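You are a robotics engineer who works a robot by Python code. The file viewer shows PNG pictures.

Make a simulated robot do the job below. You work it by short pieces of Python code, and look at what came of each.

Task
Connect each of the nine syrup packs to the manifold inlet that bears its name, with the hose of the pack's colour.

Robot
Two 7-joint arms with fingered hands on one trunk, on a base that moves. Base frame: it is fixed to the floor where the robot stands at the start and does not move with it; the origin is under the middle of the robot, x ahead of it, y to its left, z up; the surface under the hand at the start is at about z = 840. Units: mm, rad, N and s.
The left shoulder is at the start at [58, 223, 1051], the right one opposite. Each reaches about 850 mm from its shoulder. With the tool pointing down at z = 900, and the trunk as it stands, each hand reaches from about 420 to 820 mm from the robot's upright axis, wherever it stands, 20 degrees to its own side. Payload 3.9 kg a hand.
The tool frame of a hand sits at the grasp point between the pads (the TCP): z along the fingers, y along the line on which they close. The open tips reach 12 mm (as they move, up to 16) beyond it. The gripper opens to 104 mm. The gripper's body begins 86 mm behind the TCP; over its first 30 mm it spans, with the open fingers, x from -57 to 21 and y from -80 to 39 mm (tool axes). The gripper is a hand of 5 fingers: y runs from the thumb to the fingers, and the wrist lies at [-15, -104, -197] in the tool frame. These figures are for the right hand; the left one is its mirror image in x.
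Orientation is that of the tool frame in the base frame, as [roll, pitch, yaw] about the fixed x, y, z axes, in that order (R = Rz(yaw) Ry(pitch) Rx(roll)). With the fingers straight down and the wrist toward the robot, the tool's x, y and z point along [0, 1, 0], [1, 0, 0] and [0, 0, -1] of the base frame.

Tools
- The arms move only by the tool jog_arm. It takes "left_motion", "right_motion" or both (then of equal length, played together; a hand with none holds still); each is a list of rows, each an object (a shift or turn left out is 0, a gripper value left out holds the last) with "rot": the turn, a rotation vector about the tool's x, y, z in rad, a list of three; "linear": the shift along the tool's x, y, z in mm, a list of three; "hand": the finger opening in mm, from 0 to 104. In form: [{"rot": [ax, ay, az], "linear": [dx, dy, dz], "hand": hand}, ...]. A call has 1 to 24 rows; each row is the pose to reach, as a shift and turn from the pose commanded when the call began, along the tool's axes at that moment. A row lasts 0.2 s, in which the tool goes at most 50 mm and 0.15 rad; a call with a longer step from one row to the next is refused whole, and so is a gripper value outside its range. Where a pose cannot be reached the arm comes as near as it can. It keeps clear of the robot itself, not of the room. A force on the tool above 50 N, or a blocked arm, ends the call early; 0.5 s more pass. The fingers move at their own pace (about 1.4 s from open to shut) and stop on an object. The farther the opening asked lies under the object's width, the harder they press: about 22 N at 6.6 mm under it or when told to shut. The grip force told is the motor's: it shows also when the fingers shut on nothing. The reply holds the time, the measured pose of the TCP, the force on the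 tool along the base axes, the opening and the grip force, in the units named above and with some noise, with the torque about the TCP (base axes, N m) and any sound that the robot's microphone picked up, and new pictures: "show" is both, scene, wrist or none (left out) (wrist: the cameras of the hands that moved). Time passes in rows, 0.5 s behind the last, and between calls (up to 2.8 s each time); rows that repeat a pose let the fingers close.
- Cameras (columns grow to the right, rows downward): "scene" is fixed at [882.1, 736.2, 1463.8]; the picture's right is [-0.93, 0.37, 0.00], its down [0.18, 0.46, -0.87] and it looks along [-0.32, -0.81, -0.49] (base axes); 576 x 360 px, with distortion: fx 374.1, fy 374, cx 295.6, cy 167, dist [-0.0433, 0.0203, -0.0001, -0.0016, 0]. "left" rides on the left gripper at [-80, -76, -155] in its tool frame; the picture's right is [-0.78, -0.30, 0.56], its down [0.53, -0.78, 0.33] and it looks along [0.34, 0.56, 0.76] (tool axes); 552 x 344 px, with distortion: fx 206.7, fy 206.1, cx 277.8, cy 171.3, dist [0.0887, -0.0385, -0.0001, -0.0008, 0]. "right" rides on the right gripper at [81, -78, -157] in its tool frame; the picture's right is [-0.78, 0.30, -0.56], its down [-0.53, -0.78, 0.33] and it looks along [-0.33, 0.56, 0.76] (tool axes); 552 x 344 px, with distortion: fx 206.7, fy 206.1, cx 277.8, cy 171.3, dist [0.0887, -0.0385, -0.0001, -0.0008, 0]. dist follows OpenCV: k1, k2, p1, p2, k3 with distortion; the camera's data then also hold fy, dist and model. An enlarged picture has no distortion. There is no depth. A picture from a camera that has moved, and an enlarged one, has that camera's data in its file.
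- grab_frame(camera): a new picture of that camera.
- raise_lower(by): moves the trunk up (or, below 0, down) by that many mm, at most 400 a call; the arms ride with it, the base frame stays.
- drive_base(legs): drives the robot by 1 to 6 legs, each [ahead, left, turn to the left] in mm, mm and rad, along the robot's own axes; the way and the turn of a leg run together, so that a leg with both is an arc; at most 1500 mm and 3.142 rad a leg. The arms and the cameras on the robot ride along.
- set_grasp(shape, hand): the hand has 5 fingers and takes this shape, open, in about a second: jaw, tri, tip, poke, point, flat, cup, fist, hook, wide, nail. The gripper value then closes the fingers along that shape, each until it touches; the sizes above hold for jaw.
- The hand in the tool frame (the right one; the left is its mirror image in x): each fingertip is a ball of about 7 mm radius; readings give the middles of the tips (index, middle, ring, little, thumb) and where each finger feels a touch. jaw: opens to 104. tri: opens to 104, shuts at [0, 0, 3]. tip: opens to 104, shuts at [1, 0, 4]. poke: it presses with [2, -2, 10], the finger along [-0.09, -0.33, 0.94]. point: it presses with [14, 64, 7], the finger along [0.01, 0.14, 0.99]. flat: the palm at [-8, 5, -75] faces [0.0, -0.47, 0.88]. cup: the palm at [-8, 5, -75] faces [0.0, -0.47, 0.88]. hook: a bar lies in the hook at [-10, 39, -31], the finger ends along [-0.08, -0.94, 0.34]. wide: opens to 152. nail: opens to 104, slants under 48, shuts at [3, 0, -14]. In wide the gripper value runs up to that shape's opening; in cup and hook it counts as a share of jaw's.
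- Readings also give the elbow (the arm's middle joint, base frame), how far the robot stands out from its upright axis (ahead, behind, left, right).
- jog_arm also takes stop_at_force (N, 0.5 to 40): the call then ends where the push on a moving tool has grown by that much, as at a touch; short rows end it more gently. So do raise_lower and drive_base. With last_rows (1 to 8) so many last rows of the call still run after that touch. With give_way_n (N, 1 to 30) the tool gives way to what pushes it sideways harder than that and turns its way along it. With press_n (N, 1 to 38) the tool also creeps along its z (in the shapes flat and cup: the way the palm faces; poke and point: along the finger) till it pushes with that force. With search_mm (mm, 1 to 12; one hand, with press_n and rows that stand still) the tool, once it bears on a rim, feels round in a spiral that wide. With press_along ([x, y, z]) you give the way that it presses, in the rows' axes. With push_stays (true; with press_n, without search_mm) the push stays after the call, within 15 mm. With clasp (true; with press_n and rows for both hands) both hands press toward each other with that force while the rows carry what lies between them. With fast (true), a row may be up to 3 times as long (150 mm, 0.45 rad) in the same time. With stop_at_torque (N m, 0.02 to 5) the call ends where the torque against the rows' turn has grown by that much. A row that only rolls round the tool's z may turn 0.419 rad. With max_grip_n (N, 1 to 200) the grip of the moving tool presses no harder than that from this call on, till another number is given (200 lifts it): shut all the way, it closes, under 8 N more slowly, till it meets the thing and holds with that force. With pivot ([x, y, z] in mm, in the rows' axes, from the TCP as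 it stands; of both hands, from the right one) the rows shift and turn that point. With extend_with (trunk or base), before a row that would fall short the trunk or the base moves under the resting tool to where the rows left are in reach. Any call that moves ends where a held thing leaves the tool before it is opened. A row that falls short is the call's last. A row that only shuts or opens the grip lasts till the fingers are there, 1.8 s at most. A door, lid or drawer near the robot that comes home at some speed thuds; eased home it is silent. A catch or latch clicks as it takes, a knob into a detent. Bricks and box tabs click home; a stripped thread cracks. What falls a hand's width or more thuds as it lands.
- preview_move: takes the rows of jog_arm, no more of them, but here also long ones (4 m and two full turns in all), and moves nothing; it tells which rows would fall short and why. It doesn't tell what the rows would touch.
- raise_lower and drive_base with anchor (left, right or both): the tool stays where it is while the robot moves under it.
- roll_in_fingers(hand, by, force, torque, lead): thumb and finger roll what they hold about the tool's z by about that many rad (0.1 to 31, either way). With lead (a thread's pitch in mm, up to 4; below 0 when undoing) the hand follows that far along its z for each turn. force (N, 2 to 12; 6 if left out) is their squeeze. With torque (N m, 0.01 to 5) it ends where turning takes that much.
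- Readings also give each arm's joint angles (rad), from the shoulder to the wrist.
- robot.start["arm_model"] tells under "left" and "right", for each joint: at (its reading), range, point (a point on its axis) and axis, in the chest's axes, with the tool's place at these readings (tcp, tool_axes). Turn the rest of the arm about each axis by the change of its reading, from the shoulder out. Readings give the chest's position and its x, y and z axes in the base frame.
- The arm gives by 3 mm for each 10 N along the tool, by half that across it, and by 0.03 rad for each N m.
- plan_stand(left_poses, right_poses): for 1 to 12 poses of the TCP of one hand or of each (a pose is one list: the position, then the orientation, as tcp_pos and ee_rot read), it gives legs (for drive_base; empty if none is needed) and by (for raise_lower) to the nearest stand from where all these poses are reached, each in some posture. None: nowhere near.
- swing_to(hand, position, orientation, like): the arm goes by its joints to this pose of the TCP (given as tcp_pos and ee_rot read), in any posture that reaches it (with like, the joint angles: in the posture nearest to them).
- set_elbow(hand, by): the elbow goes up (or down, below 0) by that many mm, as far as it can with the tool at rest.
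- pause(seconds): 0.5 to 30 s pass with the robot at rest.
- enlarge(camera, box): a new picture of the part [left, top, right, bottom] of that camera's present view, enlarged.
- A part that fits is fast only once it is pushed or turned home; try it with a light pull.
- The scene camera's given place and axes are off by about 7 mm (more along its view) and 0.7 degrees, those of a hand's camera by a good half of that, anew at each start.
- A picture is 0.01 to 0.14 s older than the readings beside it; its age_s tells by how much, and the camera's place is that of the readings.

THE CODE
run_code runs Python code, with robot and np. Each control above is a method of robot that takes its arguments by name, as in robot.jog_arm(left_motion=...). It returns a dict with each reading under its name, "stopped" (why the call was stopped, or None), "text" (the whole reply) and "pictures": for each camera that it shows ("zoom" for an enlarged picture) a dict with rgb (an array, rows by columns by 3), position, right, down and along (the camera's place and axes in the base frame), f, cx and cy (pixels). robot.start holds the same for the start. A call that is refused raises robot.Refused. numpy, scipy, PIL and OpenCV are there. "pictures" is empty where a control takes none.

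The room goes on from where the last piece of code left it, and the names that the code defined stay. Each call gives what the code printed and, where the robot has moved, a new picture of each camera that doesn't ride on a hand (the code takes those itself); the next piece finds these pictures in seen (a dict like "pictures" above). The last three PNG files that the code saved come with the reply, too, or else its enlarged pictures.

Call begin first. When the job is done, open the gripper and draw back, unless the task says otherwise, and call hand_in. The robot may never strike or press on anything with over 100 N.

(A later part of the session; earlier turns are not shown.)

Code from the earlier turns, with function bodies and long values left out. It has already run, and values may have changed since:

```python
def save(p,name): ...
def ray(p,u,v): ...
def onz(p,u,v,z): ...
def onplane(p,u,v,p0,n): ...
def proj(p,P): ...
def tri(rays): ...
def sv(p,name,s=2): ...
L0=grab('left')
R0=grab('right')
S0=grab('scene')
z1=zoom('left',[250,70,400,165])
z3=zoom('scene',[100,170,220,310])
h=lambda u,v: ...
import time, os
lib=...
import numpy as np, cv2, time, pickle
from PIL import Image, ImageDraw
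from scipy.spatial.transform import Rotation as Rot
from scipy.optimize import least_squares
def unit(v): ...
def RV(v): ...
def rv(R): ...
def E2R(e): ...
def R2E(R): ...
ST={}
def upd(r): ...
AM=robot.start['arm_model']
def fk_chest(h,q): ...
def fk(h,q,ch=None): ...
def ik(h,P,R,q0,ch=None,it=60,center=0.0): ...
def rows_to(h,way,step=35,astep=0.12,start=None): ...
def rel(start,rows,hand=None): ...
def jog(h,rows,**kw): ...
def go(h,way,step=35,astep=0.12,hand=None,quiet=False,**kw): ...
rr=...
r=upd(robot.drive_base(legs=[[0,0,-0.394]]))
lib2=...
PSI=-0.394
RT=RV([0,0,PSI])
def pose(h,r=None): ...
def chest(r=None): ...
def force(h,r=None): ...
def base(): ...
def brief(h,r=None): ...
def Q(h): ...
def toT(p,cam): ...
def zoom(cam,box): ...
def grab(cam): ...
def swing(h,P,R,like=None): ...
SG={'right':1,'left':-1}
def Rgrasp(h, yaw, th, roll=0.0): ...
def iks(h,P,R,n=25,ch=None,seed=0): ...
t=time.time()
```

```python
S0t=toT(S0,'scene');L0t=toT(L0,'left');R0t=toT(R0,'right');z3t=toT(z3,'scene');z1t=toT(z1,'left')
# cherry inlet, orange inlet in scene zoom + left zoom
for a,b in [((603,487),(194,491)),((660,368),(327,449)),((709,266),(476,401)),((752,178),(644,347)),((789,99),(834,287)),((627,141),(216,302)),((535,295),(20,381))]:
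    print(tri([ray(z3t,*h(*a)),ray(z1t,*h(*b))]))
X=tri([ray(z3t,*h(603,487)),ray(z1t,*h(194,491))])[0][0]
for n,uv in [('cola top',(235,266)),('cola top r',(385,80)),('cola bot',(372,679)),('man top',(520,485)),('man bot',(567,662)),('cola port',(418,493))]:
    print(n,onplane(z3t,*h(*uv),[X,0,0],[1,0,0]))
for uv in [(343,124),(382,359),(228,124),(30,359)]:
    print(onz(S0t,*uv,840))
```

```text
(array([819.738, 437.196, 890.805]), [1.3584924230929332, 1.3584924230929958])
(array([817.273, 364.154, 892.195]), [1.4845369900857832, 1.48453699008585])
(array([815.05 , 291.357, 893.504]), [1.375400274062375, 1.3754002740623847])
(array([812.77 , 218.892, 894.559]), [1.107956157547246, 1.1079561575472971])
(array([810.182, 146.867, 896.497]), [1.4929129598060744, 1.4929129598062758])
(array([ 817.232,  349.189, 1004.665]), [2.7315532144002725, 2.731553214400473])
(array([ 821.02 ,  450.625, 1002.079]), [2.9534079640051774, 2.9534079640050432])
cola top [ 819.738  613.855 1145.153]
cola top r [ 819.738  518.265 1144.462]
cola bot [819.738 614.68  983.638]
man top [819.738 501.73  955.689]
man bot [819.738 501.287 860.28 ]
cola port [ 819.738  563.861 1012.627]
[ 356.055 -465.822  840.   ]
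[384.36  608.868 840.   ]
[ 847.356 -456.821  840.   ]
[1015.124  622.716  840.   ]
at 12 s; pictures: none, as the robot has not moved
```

```python
lib3=r'''
XF=805.; ZT=840.; ZR=1150.
def spheres(h,P,R,pts=None):
    s=SG[h]
    L=[([9,20,3],8),([-9,20,3],8),([0,-20,3],8),([12,45,-35],11),([-27,35,-31],10),([-45,33,-42],10),([10,40,-85],14),([-45,35,-90],14),([0,-40,-40],14),([-15,-10,-100],38),([-15,-55,-140],42),([-15,-104,-197],48),([81,-78,-157],24),([50,-78,-157],20)]
    out=[(P+R@(np.array(c,float)*[s,1,1]),r) for c,r in L]
    if pts is not None:
        w=pts[5];e=pts[3];sh=pts[1]
        out+=[(w+(e-w)*t,55) for t in (0,.25,.5,.75,1)]+[(e+(sh-e)*t,60) for t in (.33,.66)]
    return out
def clear(h,P,R,pts=None,skip=0):
    S=spheres(h,P,R,pts)[skip:]
    dt=min(c[2]-r-ZT for c,r in S)
    dr=min(np.hypot(max(XF-c[0],0),max(c[2]-ZR,0))-r for c,r in S)
    return round(float(dt)),round(float(dr))
def simpath(h,way,q=None,start=None,ch=None,verbose=False):
    q=Q(h) if q is None else q; worst=0; mm=9; cl=[999,999]
    for P,R in rows_to(h,way,50,0.15,start):
        q,e,m=ik(h,P,R,q,ch,it=30,center=0.15); worst=max(worst,e); mm=min(mm,m)
        c=clear(h,P,R,fk(h,q,ch)[2]); cl=np.minimum(cl,c)
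        if verbose: print(P.round(),q.round(2),round(e,1),c)
    return q,round(float(worst),1),round(mm,2),cl
def drive(dx,dy,**kw):
    b=base(); c,s=np.cos(b[2]),np.sin(b[2])
    return upd(robot.drive_base(legs=[[float(c*dx+s*dy),float(-s*dx+c*dy),float(-b[2])]],**kw))
def drive_to(x,y,**kw):
    b=base(); return drive(x-b[0],y-b[1],**kw)
'''
open('lib3.py','w').write(lib3); exec(lib3)
r=drive_to(0,150); print(base(),r['stopped'])
D=np.radians
for hh,y,yaw in [('right',-100,50),('left',400,-50)]:
    P=np.array([620,y,1150.]);R=Rgrasp(hh,D(yaw),D(30))
    for o in iks(hh,P,R,n=14): print(hh,o[0].round(2),round(o[1],2),o[2].round(),clear(hh,P,R,fk(hh,o[0])[2]))
print(pose('left')[0],pose('right')[0])
```

```text
[  3.584 154.19    0.   ] None
right [ 2.21  0.81 -1.43  1.5  -1.85  1.51 -1.6 ] 0.5 [ 272. -294. 1164.] (190, 148)
right [ 2.09  0.79 -1.24  1.5   1.2  -1.6   1.51] 0.41 [ 286. -290. 1142.] (182, 148)
right [-0.49  2.4   1.03  1.5   1.63 -1.17  1.58] 0.17 [ 221. -280. 1245.] (217, 148)
right [-0.48  2.4   1.02  1.5  -1.5   1.16 -1.57] 0.16 [ 220. -279. 1247.] (218, 148)
right [ 1.71 -0.31  0.54  1.5  -0.7  -1.95  0.27] 0.05 [ 376.   17. 1059.] (154, 148)
right [ 1.7  -0.29  0.52  1.5   2.47  1.97 -2.85] 0.04 [ 377.   12. 1056.] (153, 148)
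right [ 2.84 -0.4   2.44  1.5  -2.06 -0.82  0.06] 0.0 [ 213.   45. 1317.] (242, 148)
left [ 2.24  0.81 -1.47  1.51 -1.83  1.5  -1.58] 0.51 [ 272.  598. 1169.] (191, 148)
left [ 2.09  0.79 -1.24  1.51  1.19 -1.61  1.52] 0.4 [ 289.  593. 1142.] (182, 148)
left [-0.49  2.4   1.04  1.51  1.62 -1.18  1.59] 0.17 [ 224.  584. 1246.] (217, 148)
left [-0.48  2.4   1.03  1.51 -1.52  1.17 -1.55] 0.17 [ 223.  584. 1246.] (218, 148)
left [ 1.7  -0.31  0.53  1.51 -0.71 -1.96  0.28] 0.05 [ 376.  285. 1057.] (153, 148)
left [ 1.69 -0.29  0.51  1.51  2.46  1.97 -2.85] 0.03 [ 378.  290. 1054.] (152, 148)
left [ 2.85 -0.4   2.46  1.51 -2.08 -0.81  0.08] 0.0 [ 211.  259. 1319.] (242, 148)
[ 506.254  136.069 1245.3  ] [ 468.119 -229.37  1271.5  ]
at 14 s; pictures: scene
```

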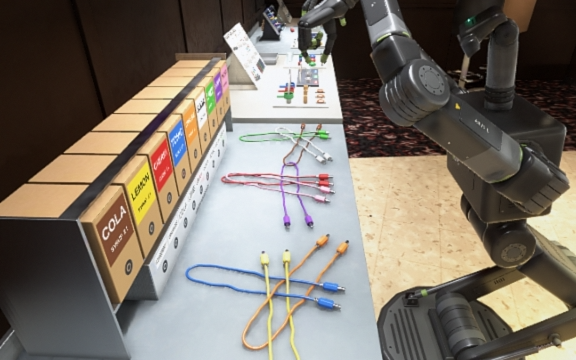

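```python
r=go('left',[([580,420,1230],Rgrasp('left',D(-50),D(25)))]); brief('left')
r=swing('right',np.array([520,-200,1260.]),Rgrasp('right',D(50),D(25)),like=[2.2,0.79,-1.24,1.5,1.2,-1.6,1.51]); brief('right')
r=upd(robot.set_grasp(shape='tri',hand='right')); r=upd(robot.set_grasp(shape='tri',hand='left'))
r=upd(robot.jog_arm(left_motion=[{'hand':30}],right_motion=[{'hand':30}]))
print(r['text'])
sv(grab('left'),'a.png',1.5);sv(grab('right'),'b.png',1.5); sv(zoom('scene',[200,0,440,150]),'c.png',2)
```

```text
left t 16.3 pos [ 579.2  419.6 1228.6] F [ 0.4 -0.5 -0.2] w 19.9 g 0.2 q [2.4, 0.74, -1.4, 1.35, 1.37, -1.73, 1.39] stop: None
Traceback (most recent call last):
  File "code10", line 3, in <module>
    r=swing('right',np.array([520,-200,1260.]),Rgrasp('right',D(50),D(25)),like=[2.2,0.79,-1.24,1.5,1.2,-1.6,1.51]); brief('right')
Refused: it found no way there; nothing moved
at 16 s; pictures: scene
```

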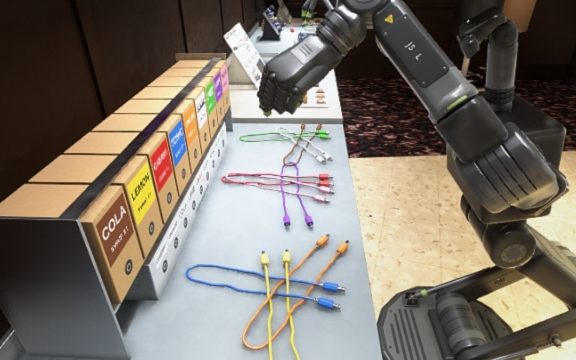

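```python
q0=Q('right')
W=[q0,np.array([2.1,.9,-1.2,1.5,-1.7,1.2,-2.0]),np.array([1.7,.9,-1.1,1.6,-1.2,.45,-1.0]),np.array([1.7,.9,-1.1,1.6,0.6,-.45,0.3]),np.array([2.0,.85,-1.2,1.5,1.1,-1.1,1.0]),np.array([2.3,.8,-1.3,1.45,1.25,-1.65,1.45])]
for a,b in zip(W[:-1],W[1:]):
    for t in (.25,.5,.75,1):
        p,R,pts,_=fk('right',a+(b-a)*t); print(p.round(),clear('right',p,R,pts),end=' | ')
    print()
```

```text
[ 518. -195. 1256.] (197, 275) | [ 562. -159. 1238.] (191, 232) | [ 596. -119. 1221.] (184, 194) | [ 618.  -76. 1205.] (177, 168) | 
[ 624.  -30. 1202.] (171, 155) | [ 626.    2. 1207.] (164, 143) | [ 630.   17. 1214.] (156, 134) | [ 639.   15. 1219.] (149, 125) | 
[ 648.  -15. 1271.] (149, 146) | [ 677.  -61. 1279.] (149, 155) | [ 707.  -93. 1241.] (149, 120) | [ 716.  -92. 1175.] (149, 80) | 
[ 714.  -98. 1175.] (155, 79) | [ 706. -101. 1175.] (160, 82) | [ 692. -100. 1176.] (166, 92) | [ 674.  -97. 1178.] (171, 109) | 
[ 657. -102. 1190.] (177, 129) | [ 638. -108. 1202.] (183, 150) | [ 616. -115. 1215.] (189, 174) | [ 592. -123. 1228.] (194, 201) |
at 16 s; pictures: none, as the robot has not moved
```

```python
r=upd(robot.set_grasp(shape='tri',hand='right')); r=upd(robot.set_grasp(shape='tri',hand='left'))
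r=upd(robot.jog_arm(left_motion=[{'hand':30}],right_motion=[{'hand':30}]))
for w in W[1:]:
    p,R,pts,_=fk('right',w)
    r=swing('right',p,R,like=w); brief('right')
sv(grab('left'),'a.png',1.5);sv(grab('right'),'b.png',1.5); sv(zoom('scene',[200,0,440,150]),'c.png',2)
```

```text
right t 23.3 pos [ 618.4  -76.4 1206.1] F [-0.1 -0.1  0.7] w 31.3 g 0.1 q [2.83, 0.8, -2.34, 1.5, -1.09, 0.69, -2.11] stop: None
Traceback (most recent call last):
  File "code12", line 6, in <module>
    r=swing('right',p,R,like=w); brief('right')
Refused: it found no way there; nothing moved
at 23 s; pictures: scene
```

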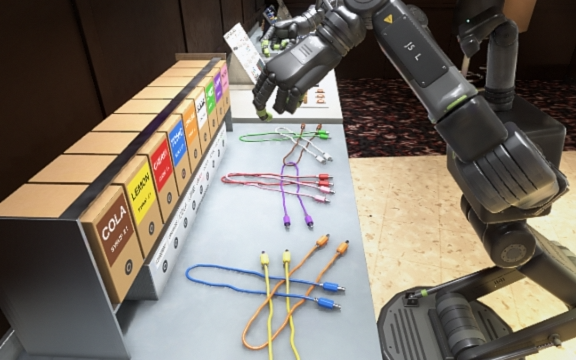

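```python
print(ST['text'])
q0=Q('right')
for w in [W[5],W[4],W[3]]:
    p,R,pts,_=fk('right',w)
    try:
        r=swing('right',p,R,like=w); brief('right'); break
    except robot.Refused as e: print('refused',e)
```

```text
time_s: 23.3
left_tcp_pos: [696.0, 165.3, 1228.3]
left_ee_rot: [-3.141, 0.439, 1.878]
left_wrist_force: [0.3, -0.3, -0.6]
left_torque: [-0.03, 0.04, -0.01]
left_gripper_width: 28.4
left_grasp_force: 0.0
left_shape: tri
left_fingertips: [[-8.5, 22.6, 3.9], [8.6, 21.3, 4.1], [25.1, -6.3, -54.9], [35.8, -8.3, -62.4], [-0.3, -22.9, 3.1]]
left_joint angles: [2.395, 0.745, -1.401, 1.358, 1.37, -1.73, 1.389]
left_elbow: [464.4, 440.6, 1209.3]
right_tcp_pos: [541.7, -307.9, 1206.1]
right_ee_rot: [2.888, -0.7, 1.047]
right_wrist_force: [-0.1, -0.1, 0.7]
right_torque: [0.01, -0.02, -0.01]
right_gripper_width: 31.3
right_grasp_force: 0.1
right_shape: tri
right_fingertips: [[8.1, 21.1, 3.6], [-9.3, 22.0, 3.7], [-25.0, -7.2, -55.8], [-35.4, -7.6, -62.4], [-0.1, -22.9, 2.7]]
right_joint angles: [2.833, 0.796, -2.335, 1.503, -1.086, 0.689, -2.112]
right_elbow: [54.3, -343.1, 1255.2]
trunk travel left (down, up): [-175.0, 216.0]
robot x, y, heading: [62.4, 140.9, -0.394]
stands out: [663.0, 424.0, 502.0, 526.0]
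chest position: [80.7, 132.7, 1056.9]
chest axes: [[0.9086, -0.3817, -0.1694], [0.3873, 0.9219, 0.0001], [0.1562, -0.0657, 0.9855]]
refused it found no way there; nothing moved
right t 27.4 pos [ 672.6  -96.2 1180.8] F [-0.5 -0.6 -0.5] w 31.3 g 0.0 q [2.36, 0.87, -1.73, 1.5, 1.29, -0.88, 1.11] stop: None
at 27 s; pictures: scene
```

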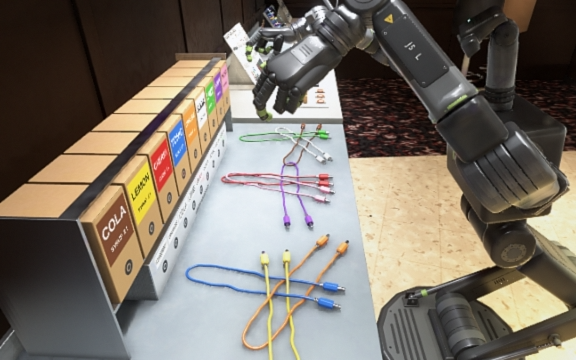

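```python
lib4=r'''
PACKS=['cola','lemon','cherry','tonic','orange','soda','lime','grape','melon']
INLETS=['cherry','orange','cola','lime','lemon','grape','tonic','melon','soda']
def rectify(p,C,u,v,hw,hh,res):
    a=np.arange(-hw,hw+1e-6,res); b=np.arange(-hh,hh+1e-6,res)
    A,B=np.meshgrid(a,b); P=np.array(C,float)+A[...,None]*np.array(u,float)+B[...,None]*np.array(v,float)
    P=P-p['position']; z=P@p['along']; x=P@p['right']/z; y=P@p['down']/z
    if p.get('dist') is not None:
        k1,k2,p1,p2,k3=p['dist']; r2=x*x+y*y; f=1+k1*r2+k2*r2*r2
        x,y=x*f+2*p1*x*y+p2*(r2+2*x*x),y*f+p1*(r2+2*y*y)+2*p2*x*y
    U=(x*p['f']+p['cx']).astype(np.float32); V=(y*p.get('fy',p['f'])+p['cy']).astype(np.float32)
    U[z<=0]=-99
    if p.get('dist') is not None: U[r2>2.8]=-99
    img=cv2.remap(p['rgb'],U,V,cv2.INTER_CUBIC,borderValue=(0,0,0))
    H,W=p['rgb'].shape[:2]
    return img,(U>=0)&(U<=W-1)&(V>=0)&(V<=H-1)
def zoom_at(cam,P,full,k=4.0):
    u,v=proj(full,P)[0]; H,W=full['rgb'].shape[:2]; w,hh=W/k,H/k
    l=np.clip(u-w/2,0,W-w); t=np.clip(v-hh/2,0,H-hh)
    return zoom(cam,[l,t,l+w,t+hh])
def inview(p,P,m=8):
    d=np.array(P)-p['position']
    if d@p['along']/np.linalg.norm(d)<0.53: return False
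    u,v=proj(p,P)[0]; H,W=p['rgb'].shape[:2]
    return m<u<W-m and m<v<H-m
'''
open('lib4.py','w').write(lib4); exec(lib4)
RING={}
for i,n in enumerate(PACKS): RING['p_'+n]=np.array([815,147+(4-i)*103.,1000])
for i,n in enumerate(INLETS): RING['m_'+n]=np.array([812,147+(4-i)*72.5,888])
r=go('right',[([620,-100,1120],Rgrasp('right',D(40),D(35)))]); brief('right')
f=grab('right'); sv(f,'a.png',1.5)
z=zoom_at('right',RING['p_soda'],f,4); z2=zoom_at('right',RING['m_tonic'],f,4)
a,_=rectify(z,RING['p_soda'],[0,-1,0],[0,0,-1],40,40,.2); b,_=rectify(z2,RING['m_tonic'],[0,-1,0],[0,0,-1],40,40,.2)
sv(np.hstack([a,b]),'b.png',1.3)
```

```text
right t 29.3 pos [ 620.3  -98.4 1119.4] F [-0.3 -0.3  0.5] w 31.3 g 0.1 q [2.42, 0.84, -1.81, 1.67, 1.3, -1.35, 1.9] stop: None
at 29 s; pictures: scene, a.png, b.png
```

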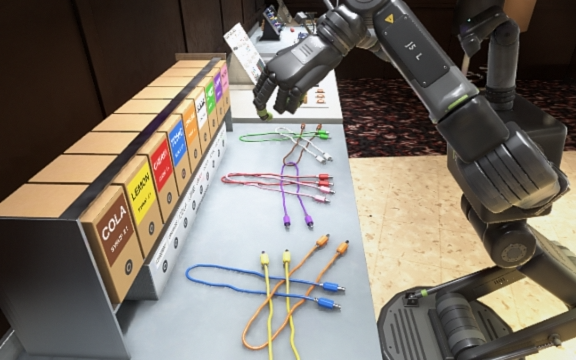

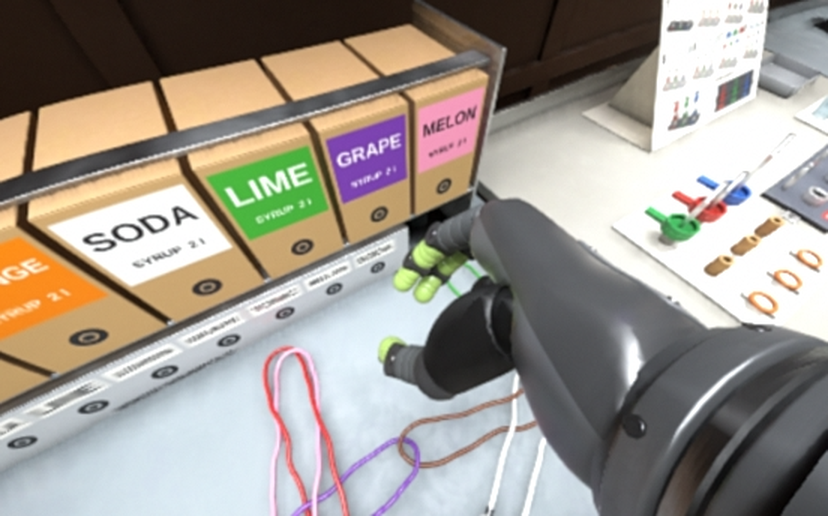

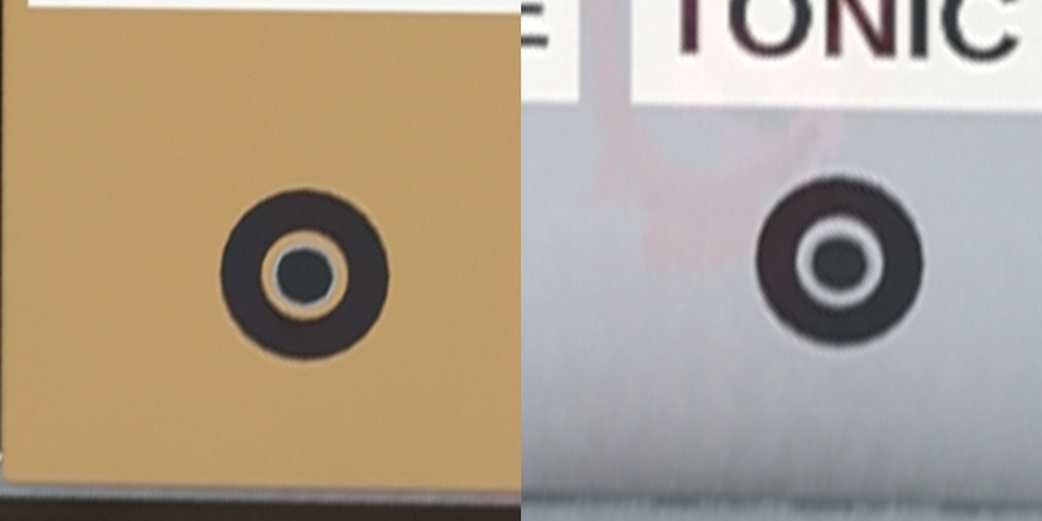

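```python
lib5=r'''
def ring_tpl(res):
    a=np.arange(-16,16+1e-6,res); A,B=np.meshgrid(a,a); r=np.hypot(A,B)
    s=lambda x:1/(1+np.exp(-np.clip(x/0.25,-30,30)))
    return (1-(s(13-r)*s(r-6.6)+s(4.4-r))).astype(np.float32)
def find_ring(p,C,hw=38,res=0.25):
    img,ok=rectify(p,C,[0,-1,0],[0,0,-1],hw,hw,res)
    g=img.astype(np.float32).max(2); T=ring_tpl(res); n=T.shape[0]//2
    m=cv2.matchTemplate(g,T,cv2.TM_CCOEFF_NORMED)
    okk=cv2.erode(ok.astype(np.uint8),np.ones((2*n-10,2*n-10),np.uint8))[n:-n,n:-n]; m[okk==0]=-1
    j,i=np.unravel_index(m.argmax(),m.shape); sc=float(m[j,i])
    if not(0<i<m.shape[1]-1 and 0<j<m.shape[0]-1) or m[j-1:j+2,i-1:i+2].min()<0: return None,0
    di=0.5*(m[j,i-1]-m[j,i+1])/(m[j,i-1]-2*m[j,i]+m[j,i+1]); dj=0.5*(m[j-1,i]-m[j+1,i])/(m[j-1,i]-2*m[j,i]+m[j+1,i])
    return np.array(C,float)+[0,-((i+di+n)*res-hw),-((j+dj+n)*res-hw)],sc
def avgpose(n=3):
    rs=[upd(robot.pause(seconds=0.5)) for i in range(n)]; out={}
    for h in('left','right'):
        ps=[pose(h,r) for r in rs]
        out[h]=(np.mean([p[0] for p in ps],0),Rot.from_matrix([p[1] for p in ps]).mean().as_matrix())
    return out
def camR(p): return np.stack([p['right'],p['down'],p['along']],1)
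def ring_obs(cam,names=None,k=3.0,thr=0.8):
    f=grab(cam); todo=[n for n in (names or RING) if inview(f,RING[n],6)]; got={}
    while todo:
        n=todo.pop(0); z=zoom_at(cam,RING[n],f,k)
        for m in [n]+list(todo):
            if m!=n and not inview(z,RING[m],45): continue
            X,sc=find_ring(z,RING[m])
            if sc>thr:
                c=camR(z).T@(X-z['position']); got[m]=(c[:2]/c[2],sc,X)
                if m!=n: todo.remove(m)
    return got
'''
open('lib5.py','w').write(lib5); exec(lib5)
OBS=[]
def collect(cam):
    ap=avgpose(3); g=ring_obs(cam); OBS.append((cam,ap.get(cam),g,base())); print(cam,len(g),{k:round(v[1],2) for k,v in g.items()})
t=time.time(); collect('right'); print(time.time()-t)
CAL=[([640,-100,1100],0,40,0),([640,-50,1050],20,60,0),([620,60,1080],80,35,-25),([640,-100,1000],50,55,-30),([600,-250,1050],70,40,-20),([660,-200,1000],0,35,-20),([600,-50,1200],90,5,0)]
q=Q('right');st=pose('right')
for P,yw,th,ro in CAL:
    tg=(np.array(P,float),Rgrasp('right',D(yw),D(th),D(ro)))
    q,w,m,cl=simpath('right',[tg],q,st); st=tg; print(q.round(2),w,m,cl)
```

```text
right 12 {'p_orange': 0.99, 'p_soda': 0.99, 'm_lemon': 0.98, 'm_grape': 0.98, 'p_lime': 0.99, 'p_grape': 0.99, 'm_melon': 0.98, 'm_soda': 0.98, 'p_melon': 0.98, 'm_cola': 0.97, 'm_lime': 0.98, 'm_tonic': 0.98}
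5.0123114585876465
[ 2.23  0.56 -1.7   1.51  1.05 -1.86  2.54] 0.0 0.15 [190 148]
[ 1.62  0.71 -1.15  1.94  0.43 -1.71  2.48] 0.0 0.19 [135 143]
[ 1.62  0.72 -1.01  1.89  0.78 -1.15  1.38] 0.0 0.34 [102 144]
[ 0.99  0.97 -0.68  2.02  0.18 -0.91  1.79] 0.0 0.49 [ 35 141]
[ 1.27  1.34 -0.71  1.68  1.46 -0.79  0.76] 0.0 0.53 [ 66 150]
[ 1.55  0.64 -1.11  1.55  0.16 -1.99  2.  ] 0.0 0.02 [110 128]
[ 2.32  0.55 -1.41  1.12  1.53 -1.63  0.61] 0.0 0.05 [135 131]
at 31 s; pictures: scene, 058_zoom.png, 059_zoom.png, 060_zoom.png
```

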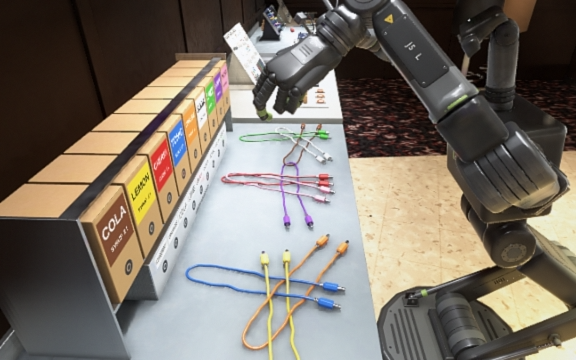

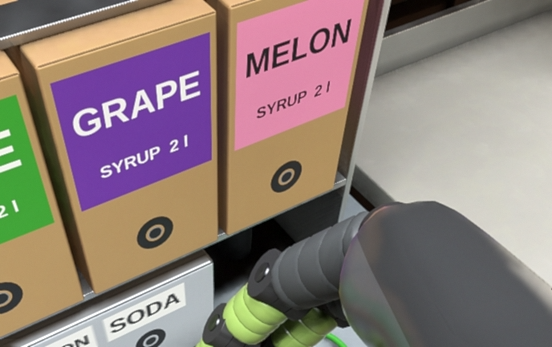

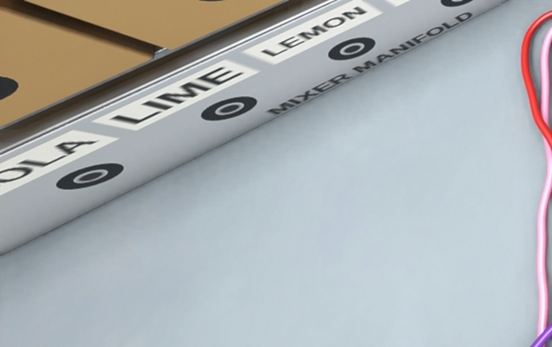

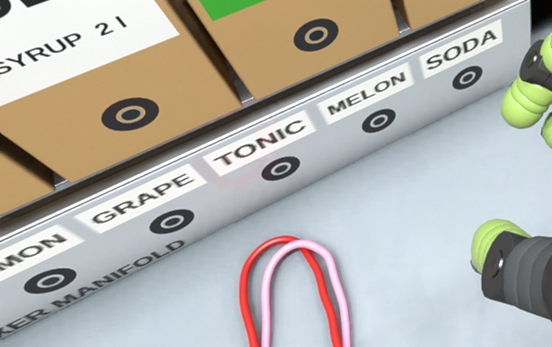

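```python
def nopic(): Image.new('RGB',(8,8)).save('none.png')
CAL=[([640,-100,1100],0,35,-10),([640,-50,1050],20,60,0),([620,60,1080],80,35,-25),([640,-100,1050],50,50,-25),([600,-250,1070],70,40,-20),([670,-200,1020],5,35,-25),([600,-50,1200],90,10,-10),([640,-30,1130],40,40,10)]
for hh in ['right','left']:
    s=SG[hh]
    for P,yw,th,ro in CAL:
        P=np.array(P,float); P[1]=154+s*(P[1]-154)
        tg=(P,Rgrasp(hh,D(s*yw),D(th),D(s*ro)))
        q,w,m,cl=simpath(hh,[tg])
        if min(cl)<45: print('skip',P,cl); continue
        r=go(hh,[tg]); print(Q(hh).round(2),ST[hh+'_elbow'][2],ST['chest position'][2]); collect(hh)
    r=go(hh,[([560,154-s*300,1200],Rgrasp(hh,D(s*50),D(25)))])
OBS.append(('scene',None,ring_obs('scene',k=5),base())); print(OBS[-1][2].keys())
pickle.dump(OBS,open('obs.pkl','wb')); nopic()
```

```text
[ 2.37  0.45 -1.95  1.45  1.16 -1.83  2.48] 1223.1 1055.8
right 6 {'p_lime': 0.99, 'm_melon': 0.98, 'm_soda': 0.98, 'p_grape': 0.99, 'p_melon': 0.99, 'm_tonic': 0.97}
[ 2.21  0.74 -1.89  1.95  0.73 -1.46  2.88] 1163.1 1058.6
right 9 {'p_orange': 0.99, 'm_lemon': 0.98, 'p_soda': 0.99, 'm_tonic': 0.99, 'p_lime': 1.0, 'p_grape': 0.99, 'm_melon': 0.99, 'p_melon': 0.99, 'm_grape': 0.98}
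[ 2.38  0.76 -2.    1.89  0.87 -0.7   1.9 ] 1194.8 1056.8
right 11 {'p_cola': 0.97, 'p_lemon': 0.98, 'p_cherry': 0.99, 'p_tonic': 0.99, 'p_orange': 0.99, 'm_orange': 0.98, 'm_cola': 0.98, 'm_lemon': 0.99, 'm_grape': 0.99, 'm_cherry': 0.97, 'm_lime': 0.99}
[ 2.21  1.07 -1.96  2.    0.44 -0.9   2.26] 1128.6 1059.8
right 8 {'p_orange': 0.99, 'p_soda': 0.99, 'm_grape': 0.99, 'p_lime': 0.99, 'm_lime': 0.99, 'm_lemon': 0.99, 'm_tonic': 0.99, 'm_melon': 0.93}
[ 2.54  1.37 -2.12  1.67  1.68 -0.59  0.77] 1095.1 1054.1
right 10 {'p_orange': 0.99, 'p_soda': 0.99, 'p_lime': 0.99, 'p_grape': 0.98, 'm_lime': 0.99, 'm_lemon': 0.99, 'm_grape': 0.99, 'm_tonic': 0.98, 'm_melon': 0.99, 'm_soda': 0.99}
[ 2.25  0.63 -2.12  1.57  0.79 -1.67  2.42] 1172.9 1054.1
right 3 {'p_grape': 0.99, 'p_melon': 0.98, 'm_soda': 0.99}
[ 2.52  0.7  -1.74  1.36  1.69 -1.28  0.74] 1231.0 1057.6
right 16 {'p_lemon': 0.98, 'p_cherry': 0.99, 'm_cherry': 0.97, 'p_tonic': 0.99, 'p_orange': 0.99, 'm_orange': 0.97, 'm_cola': 0.98, 'p_soda': 0.99, 'p_lime': 0.89, 'p_grape': 0.94, 'm_lemon': 0.98, 'm_grape': 0.98, 'm_tonic': 0.98, 'm_soda': 0.97, 'm_lime': 0.98, 'm_melon': 0.97}
[ 2.48  0.67 -1.91  1.52  1.52 -1.24  2.02] 1224.1 1055.6
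right 14 {'p_cherry': 0.96, 'p_tonic': 0.97, 'm_orange': 0.93, 'm_cola': 0.94, 'm_lime': 0.95, 'p_orange': 0.98, 'p_soda': 0.99, 'm_lemon': 0.96, 'm_grape': 0.97, 'p_lime': 0.99, 'p_grape': 0.99, 'm_tonic': 0.97, 'm_melon': 0.98, 'p_melon': 0.98}
[ 2.28  0.48 -1.83  1.46  1.06 -1.91  2.44] 1206.9 1058.8
left 6 {'p_cola': 0.94, 'p_lemon': 0.96, 'p_cherry': 0.98, 'm_cherry': 0.93, 'm_orange': 0.95, 'm_cola': 0.97}
[ 2.15  0.76 -1.81  1.95  0.7  -1.5   2.85] 1146.3 1056.8
left 9 {'p_cola': 0.93, 'p_lemon': 0.96, 'p_cherry': 0.97, 'm_orange': 0.95, 'p_tonic': 0.99, 'm_cola': 0.96, 'p_orange': 0.99, 'm_lemon': 0.98, 'm_lime': 0.97}
[ 2.33  0.79 -1.92  1.9   0.88 -0.74  1.83] 1182.7 1055.6
left 11 {'m_lime': 0.95, 'p_orange': 0.98, 'm_lemon': 0.96, 'p_soda': 0.98, 'p_lime': 0.99, 'm_melon': 0.97, 'p_grape': 0.99, 'p_melon': 0.97, 'm_grape': 0.96, 'm_tonic': 0.97, 'm_soda': 0.98}
[ 2.17  1.1  -1.9   2.    0.45 -0.9   2.22] 1118.5 1055.3
left 8 {'p_cherry': 0.96, 'p_tonic': 0.97, 'p_orange': 0.98, 'm_lime': 0.96, 'm_orange': 0.94, 'm_cola': 0.95, 'm_lemon': 0.97, 'm_grape': 0.97}
[ 2.38  1.39 -1.96  1.67  1.65 -0.62  0.77] 1094.0 1060.3
left 11 {'p_cola': 0.95, 'p_lemon': 0.96, 'p_cherry': 0.97, 'p_tonic': 0.98, 'p_orange': 0.98, 'm_cherry': 0.94, 'm_orange': 0.95, 'm_cola': 0.96, 'm_lime': 0.96, 'm_lemon': 0.97, 'm_grape': 0.97}
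[ 2.22  0.66 -2.08  1.58  0.76 -1.69  2.4 ] 1160.6 1055.7
left 3 {'p_cola': 0.92, 'p_lemon': 0.95, 'm_cherry': 0.92}
[ 2.5   0.71 -1.71  1.37  1.67 -1.3   0.74] 1230.7 1055.7
left 14 {'p_cherry': 0.95, 'm_cherry': 0.91, 'm_orange': 0.91, 'm_cola': 0.93, 'p_tonic': 0.96, 'p_orange': 0.97, 'm_lime': 0.94, 'm_lemon': 0.94, 'p_soda': 0.98, 'p_lime': 0.98, 'm_tonic': 0.96, 'm_melon': 0.96, 'm_grape': 0.95, 'm_soda': 0.97}
[ 2.43  0.69 -1.84  1.53  1.48 -1.27  2.03] 1219.1 1058.2
left 15 {'p_cola': 0.93, 'p_lemon': 0.95, 'p_cherry': 0.96, 'p_tonic': 0.98, 'm_cherry': 0.91, 'm_orange': 0.93, 'm_cola': 0.94, 'p_orange': 0.98, 'p_soda': 0.99, 'm_lime': 0.95, 'm_lemon': 0.95, 'm_grape': 0.96, 'm_tonic': 0.96, 'm_melon': 0.96, 'm_soda': 0.96}
dict_keys(['p_cola', 'm_cherry', 'p_lemon', 'm_orange', 'm_cola', 'm_lime', 'p_cherry', 'p_tonic', 'm_lemon', 'm_grape', 'p_orange', 'p_soda', 'm_tonic'])
at 98 s; pictures: scene, none.png
```

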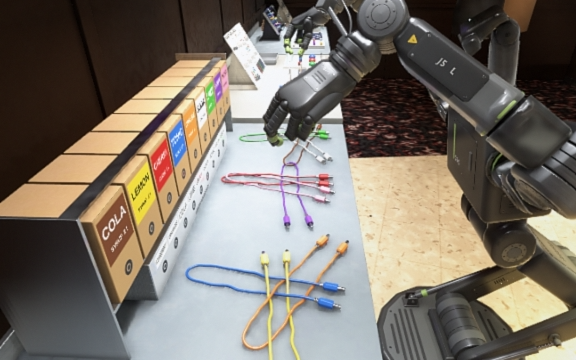

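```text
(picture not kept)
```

```python
MOUNT0={}
for hh,p in [('left',L0),('right',R0)]:
    P=np.array(robot.start[hh+'_tcp_pos']);R=E2R(robot.start[hh+'_ee_rot'])
    MOUNT0[hh]=(R.T@(p['position']-P),Rot.from_matrix(R.T@camR(p)).as_matrix()); print(MOUNT0[hh][0])
MOUNT0['scene']=(S0t['position'],Rot.from_matrix(camR(S0t)).as_matrix())
names=list(RING); cams=['left','right','scene']
def unpack(x):
    M={c:(MOUNT0[c][0]+x[6*i:6*i+3],MOUNT0[c][1]@RV(x[6*i+3:6*i+6]/1000)) for i,c in enumerate(cams)}
    X={n:RING[n]+x[18+3*i:21+3*i] for i,n in enumerate(names)}
    return M,X,x[18+54:].reshape(-1,6)
def res(x,sp=0.6,sa=1.5):
    M,X,dp=unpack(x); out=[]
    for k,(cam,ps,g,b) in enumerate(OBS):
        t,Rm=M[cam]
        if cam=='scene': o,Rc=t,Rm
        else:
            P=ps[0]+dp[k,:3];R=RV(dp[k,3:]/1000)@ps[1]; o,Rc=P+R@t,R@Rm
        for n,(xy,sc,_) in g.items():
            c=Rc.T@(X[n]-o); out+=list((c[:2]/c[2]-xy)/0.0006)
    return np.r_[out,(dp[:,:3]/sp).ravel(),(dp[:,3:]/sa).ravel(),x[[0,1,2,6,7,8,12,13,14]]/8]
sol=least_squares(res,np.zeros(72+6*len(OBS)),loss='soft_l1')
M,X,dp=unpack(sol.x); print(sol.x[:18].reshape(3,6)); nres=sum(2*len(o[2]) for o in OBS); print('rms',np.sqrt(np.mean(sol.fun[:nres]**2)),np.abs(sol.fun[:nres]).max())
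print(dp.round(1))
for n in names: print(n,X[n].round(2))
```

```text
[ -80.661  -76.581 -153.978]
[  81.407  -74.953 -158.526]
[[-8.012 -7.196 -7.867  1.531  1.886  4.4  ]
 [-2.932 -3.002 -2.786  3.857  6.014  7.628]
 [ 1.046  3.178 -7.624 -3.935 -5.254  6.725]]
rms 0.16456101030135928 0.5826354928205787
[[-0.2 -0.7  0.8  0.9 -0.5  1.1]
 [-0.   0.1  0.1  0.   0.5  1.2]
 [ 0.5 -0.1  0.1  0.5  0.1 -0.3]
 [-0.4  0.3  0.3  0.8 -0.1  0.8]
 [-0.2  0.1 -0.6 -0.3  0.3 -1. ]
 [ 0.2 -0.1  1.1  0.  -0.3  0.2]
 [-0.5 -0.1 -0.3  0.1  0.5 -0.3]
 [ 0.2 -0.2 -0.7 -0.4  0.1 -0.6]
 [ 0.2  0.6 -0.2 -0.6 -0.2 -1.2]
 [ 0.7 -0.3  0.3  0.2 -0.9 -0.1]
 [-0.4 -0.4  0.2  0.4  0.1 -0.8]
 [ 0.2  0.3  0.   0.4 -0.8  0. ]
 [ 0.1 -0.1  0.2 -0.9 -0.5  0.7]
 [ 0.  -0.  -0.5 -0.   0.7  2.6]
 [-0.7  0.2 -0.2  0.1  0.2  0.1]
 [-0.4 -0.2  0.1  0.3  0.6 -0.1]
 [ 0.6  0.6 -0.3 -0.3 -0.2 -1.1]
 [ 0.   0.   0.   0.   0.   0. ]]
p_cola [831.84 559.18 994.69]
p_lemon [829.48 454.05 994.7 ]
p_cherry [827.17 349.   994.64]
p_tonic [824.84 243.84 994.61]
p_orange [822.45 138.77 994.63]
p_soda [820.14  33.71 994.63]
p_lime [817.81 -71.3  994.59]
p_grape [ 815.51 -176.35  994.55]
p_melon [ 813.19 -281.29  994.55]
m_cherry [829.21 439.16 879.49]
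m_orange [827.52 364.06 879.54]
m_cola [825.87 288.97 879.45]
m_lime [824.2  213.93 879.48]
m_lemon [822.48 138.86 879.52]
m_grape [820.81  63.8  879.51]
m_tonic [819.2  -11.21 879.48]
m_melon [817.53 -86.21 879.49]
m_soda [ 815.86 -161.28  879.48]
at 98 s; pictures: none, as the robot has not moved
```

```python
dpsi=-np.arctan2(X['p_cola'][0]-X['p_melon'][0],X['p_cola'][1]-X['p_melon'][1]); Rd=RV([0,0,dpsi])
PSI=PSI+dpsi; RT=RV([0,0,PSI]); RING={n:Rd.T@X[n] for n in names}
MOUNT={'left':M['left'],'right':M['right'],'scene':(Rd.T@M['scene'][0],Rd.T@M['scene'][1])}
pickle.dump((PSI,RING,MOUNT),open('cal.pkl','wb')); print(PSI,RING['p_cola'],RING['m_lemon'],RING['m_soda'])
lib6=r'''
AP={}
def upd(r):
    for k,v in r.items():
        if k not in('pictures',): ST[k]=v
    if 'left_tcp_pos' in r:
        for h in('left','right'): AP[h]=pose(h,r)
    return r
def settle(n=3):
    AP.update(avgpose(n)); return AP
def toT(p,cam):
    p=dict(p); t,Rm=MOUNT[cam]
    if cam!='scene':
        P,R=AP[cam]; t,Rm=P+R@t,R@Rm; p['tcp']=(P.copy(),R.copy())
    p['position']=t; p['right'],p['down'],p['along']=Rm.T; p['cam']=cam
    return p
def tiles(cam,box=None,k=3):
    f=grab(cam); H,W=f['rgb'].shape[:2]; l,t,r,b=box or (0,0,W,H); w,hh=W/k,H/k
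    nx=max(1,int(np.ceil((r-l)/(w*0.88)))); ny=max(1,int(np.ceil((b-t)/(hh*0.88)))); out=[f]
    for x in np.linspace(l,max(l,r-w),nx):
        for y in np.linspace(t,max(t,b-hh),ny):
            x0=min(x,W-w); y0=min(y,H-hh)
            out.append(zoom(cam,[x0,y0,x0+w,y0+hh]))
    return out
def topview(pics,x0,x1,y0,y1,z=845,res=1.0,grid=50):
    C=[(x0+x1)/2,(y0+y1)/2,z]; out=None
    for p in pics:
        img,ok=rectify(p,C,[0,-1,0],[-1,0,0],(y1-y0)/2,(x1-x0)/2,res)
        ok=cv2.erode(ok.astype(np.uint8),np.ones((3,3),np.uint8))>0
        if out is None: out=img.copy()
        else: out[ok]=img[ok]
    if grid:
        for x in np.arange(np.ceil(x0/grid)*grid,x1+1,grid):
            v=int(round((x1-x)/res)); cv2.line(out,(0,v),(8,v),(255,255,0),1); cv2.putText(out,str(int(x)),(10,v+4),0,0.4,(255,255,0),1)
            for y in np.arange(np.ceil(y0/grid)*grid,y1+1,grid):
                u=int(round((y1-y)/res)); cv2.drawMarker(out,(u,v),(0,0,0),0,5,1)
        for y in np.arange(np.ceil(y0/grid)*grid,y1+1,grid):
            u=int(round((y1-y)/res)); cv2.line(out,(u,0),(u,8),(255,255,0),1); cv2.putText(out,str(int(y)),(u-12,20),0,0.4,(255,255,0),1)
    return out
def Rlook(h,look,yaw):
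    # tool orientation that makes the hand camera look along 'look', with the least turn from Rgrasp(yaw,0)
    R=Rgrasp(h,yaw,0); a=R@MOUNT[h][1][:,2]; look=unit(look); w=np.cross(a,look)
    return RV(unit(w)*np.arccos(a@look))@R
'''
open('lib6.py','w').write(lib6); exec(lib6)
settle(2)
pr=tiles('right',k=2.5); pl=tiles('left',k=2.5)
sv(topview(pr,350,850,-550,450,res=0.8),'a.png',1); sv(topview(pl,350,850,-150,850,res=0.8),'b.png',1)
```

```text
-0.41619337612398805 [819.229 577.501 994.692] [819.192 157.077 879.52 ] [ 819.239 -143.139  879.477]
at 99 s; pictures: scene, a.png, b.png
```

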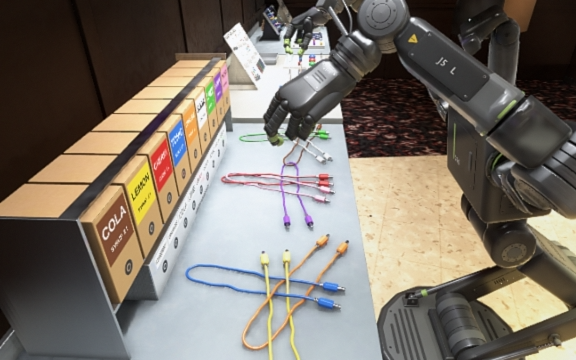

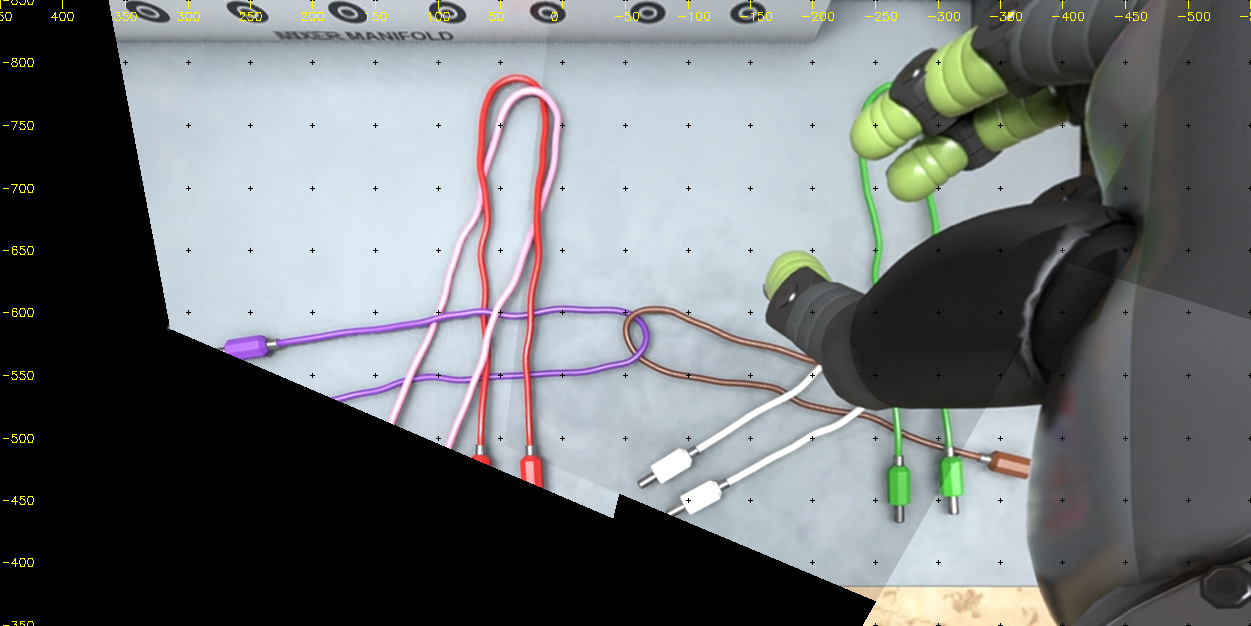

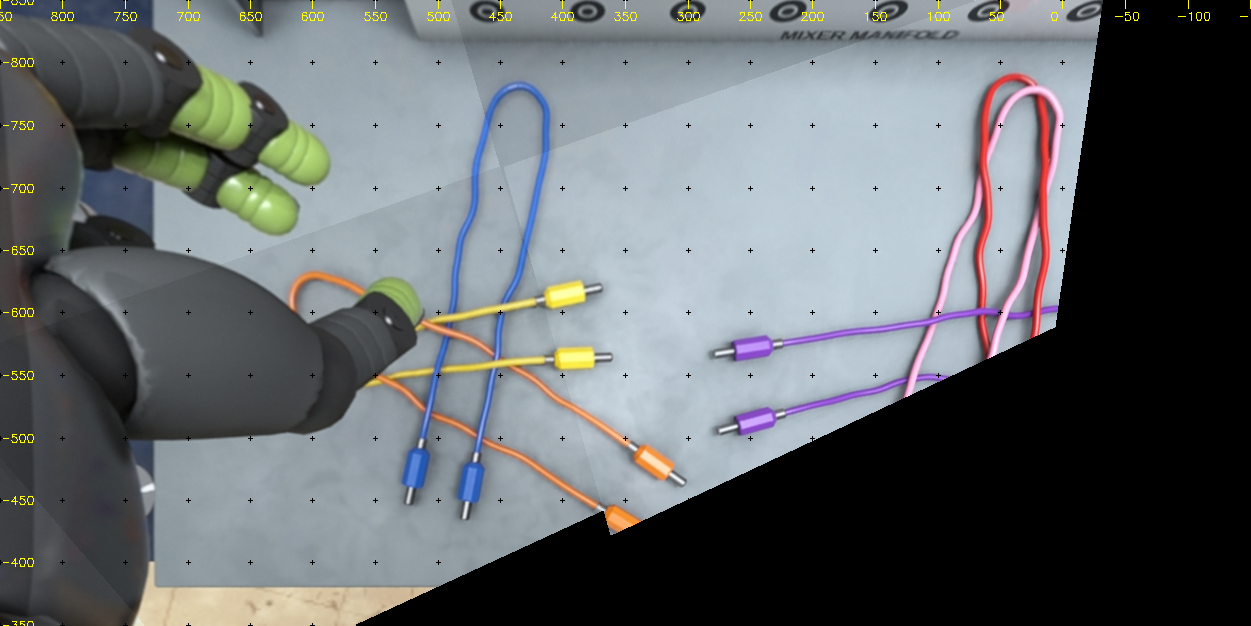

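```python
lib7=r'''
def handmask(p):
    H,W=p['rgb'].shape[:2]; m=np.zeros((H,W),np.uint8)
    if p['cam']=='scene': return m
    poly=np.array([(238,245),(255,180),(276,150),(318,126),(352,126),(472,212),(600,214),(600,400),(385,400),(385,344),(342,262),(293,276)],float)
    if p['cam']=='left': poly[:,0]=555.6-poly[:,0]
    if p.get('dist') is None:
        K=np.array([[206.7,0,277.8],[0,206.1,171.3],[0,0,1.]])
        xy=cv2.undistortPoints(poly[:,None],K,np.array([0.0887,-0.0385,0,0,0]))[:,0]; poly=xy*p['f']+[p['cx'],p['cy']]
    cv2.fillPoly(m,[poly.astype(np.int32)],1); return m
def masked(p):
    q=dict(p); q['rgb']=np.maximum(p['rgb'],1); q['rgb'][handmask(p)>0]=0; return q
def topview(pics,x0,x1,y0,y1,z=845,res=1.0,grid=50,mask=True):
    C=[(x0+x1)/2,(y0+y1)/2,z]; out=None
    for p in pics:
        img,ok=rectify(p,C,[0,-1,0],[-1,0,0],(y1-y0)/2,(x1-x0)/2,res)
        if mask:
            q=dict(p); q['rgb']=handmask(p)*255; ok&=rectify(q,C,[0,-1,0],[-1,0,0],(y1-y0)/2,(x1-x0)/2,res)[0]<20
        ok=cv2.erode(ok.astype(np.uint8),np.ones((3,3),np.uint8))>0
        if out is None: out=img//3
        out[ok]=img[ok]
    if grid:
        for x in np.arange(np.ceil(x0/grid)*grid,x1+1,grid):
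            v=int(round((x1-x)/res)); cv2.putText(out,str(int(x)),(2,v+4),0,0.4,(0,0,120),1)
            for y in np.arange(np.ceil(y0/grid)*grid,y1+1,grid):
                u=int(round((y1-y)/res)); cv2.drawMarker(out,(u,v),(0,0,0),0,5,1)
        for y in np.arange(np.ceil(y0/grid)*grid,y1+1,grid):
            u=int(round((y1-y)/res)); cv2.putText(out,str(int(y)),(u-12,12),0,0.4,(0,0,120),1)
    return out
def area(cam,x0,x1,y0,y1,k=3,z=845):
    f=grab(cam); out=[f]
    pts=[np.array([x,y,z],float) for x in np.linspace(x0,x1,12) for y in np.linspace(y0,y1,14)]
    hm=handmask(f); pts=[P for P in pts if inview(f,P,3) and not hm[int(proj(f,P)[0,1]),int(proj(f,P)[0,0])]]
    if not pts: return out
    uv=proj(f,pts); H,W=f['rgb'].shape[:2]; w,hh=W/k,H/k
    l,t=uv.min(0)-5; r,b=uv.max(0)+5
    for x in np.linspace(l,max(l,r-w),max(1,int(np.ceil((r-l-w)/(w*0.88)))+1)):
        for y in np.linspace(t,max(t,b-hh),max(1,int(np.ceil((b-t-hh)/(hh*0.88)))+1)):
            a=np.clip(x,0,W-w); c=np.clip(y,0,H-hh)
            if ((uv[:,0]>a)&(uv[:,0]<a+w)&(uv[:,1]>c)&(uv[:,1]<c+hh)).any(): out.append(zoom(cam,[a,c,a+w,c+hh]))
    return out
'''
open('lib7.py','w').write(lib7); exec(lib7)
def safego(h,way,minc=(40,40),**kw):
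    q,w,m,cl=simpath(h,way)
    if cl[0]<minc[0] or cl[1]<minc[1] or w>8: raise RuntimeError(f'unsafe {w} {cl} {q}')
    return go(h,way,**kw)
safego('right',[([560,-400,1130],Rgrasp('right',D(90),D(0),D(-10)))]); settle(2); vC=area('right',400,810,-410,-30,4)
sv(topview(vC,390,810,-420,-20,res=0.45),'a.png',1)
safego('right',[([580,-110,1130],Rgrasp('right',D(90),D(0),D(-10)))]); settle(2); vB=area('right',400,810,-90,300,4)
sv(topview(vB,390,810,-100,300,res=0.45),'b.png',1)
safego('left',[([560,700,1130],Rgrasp('left',D(-90),D(0),D(10)))]); settle(2); vA=area('left',400,810,290,730,4)
sv(topview(vA,390,810,280,740,res=0.45),'c.png',1)
```

```text
at 110 s; pictures: scene, a.png, b.png, c.png
```

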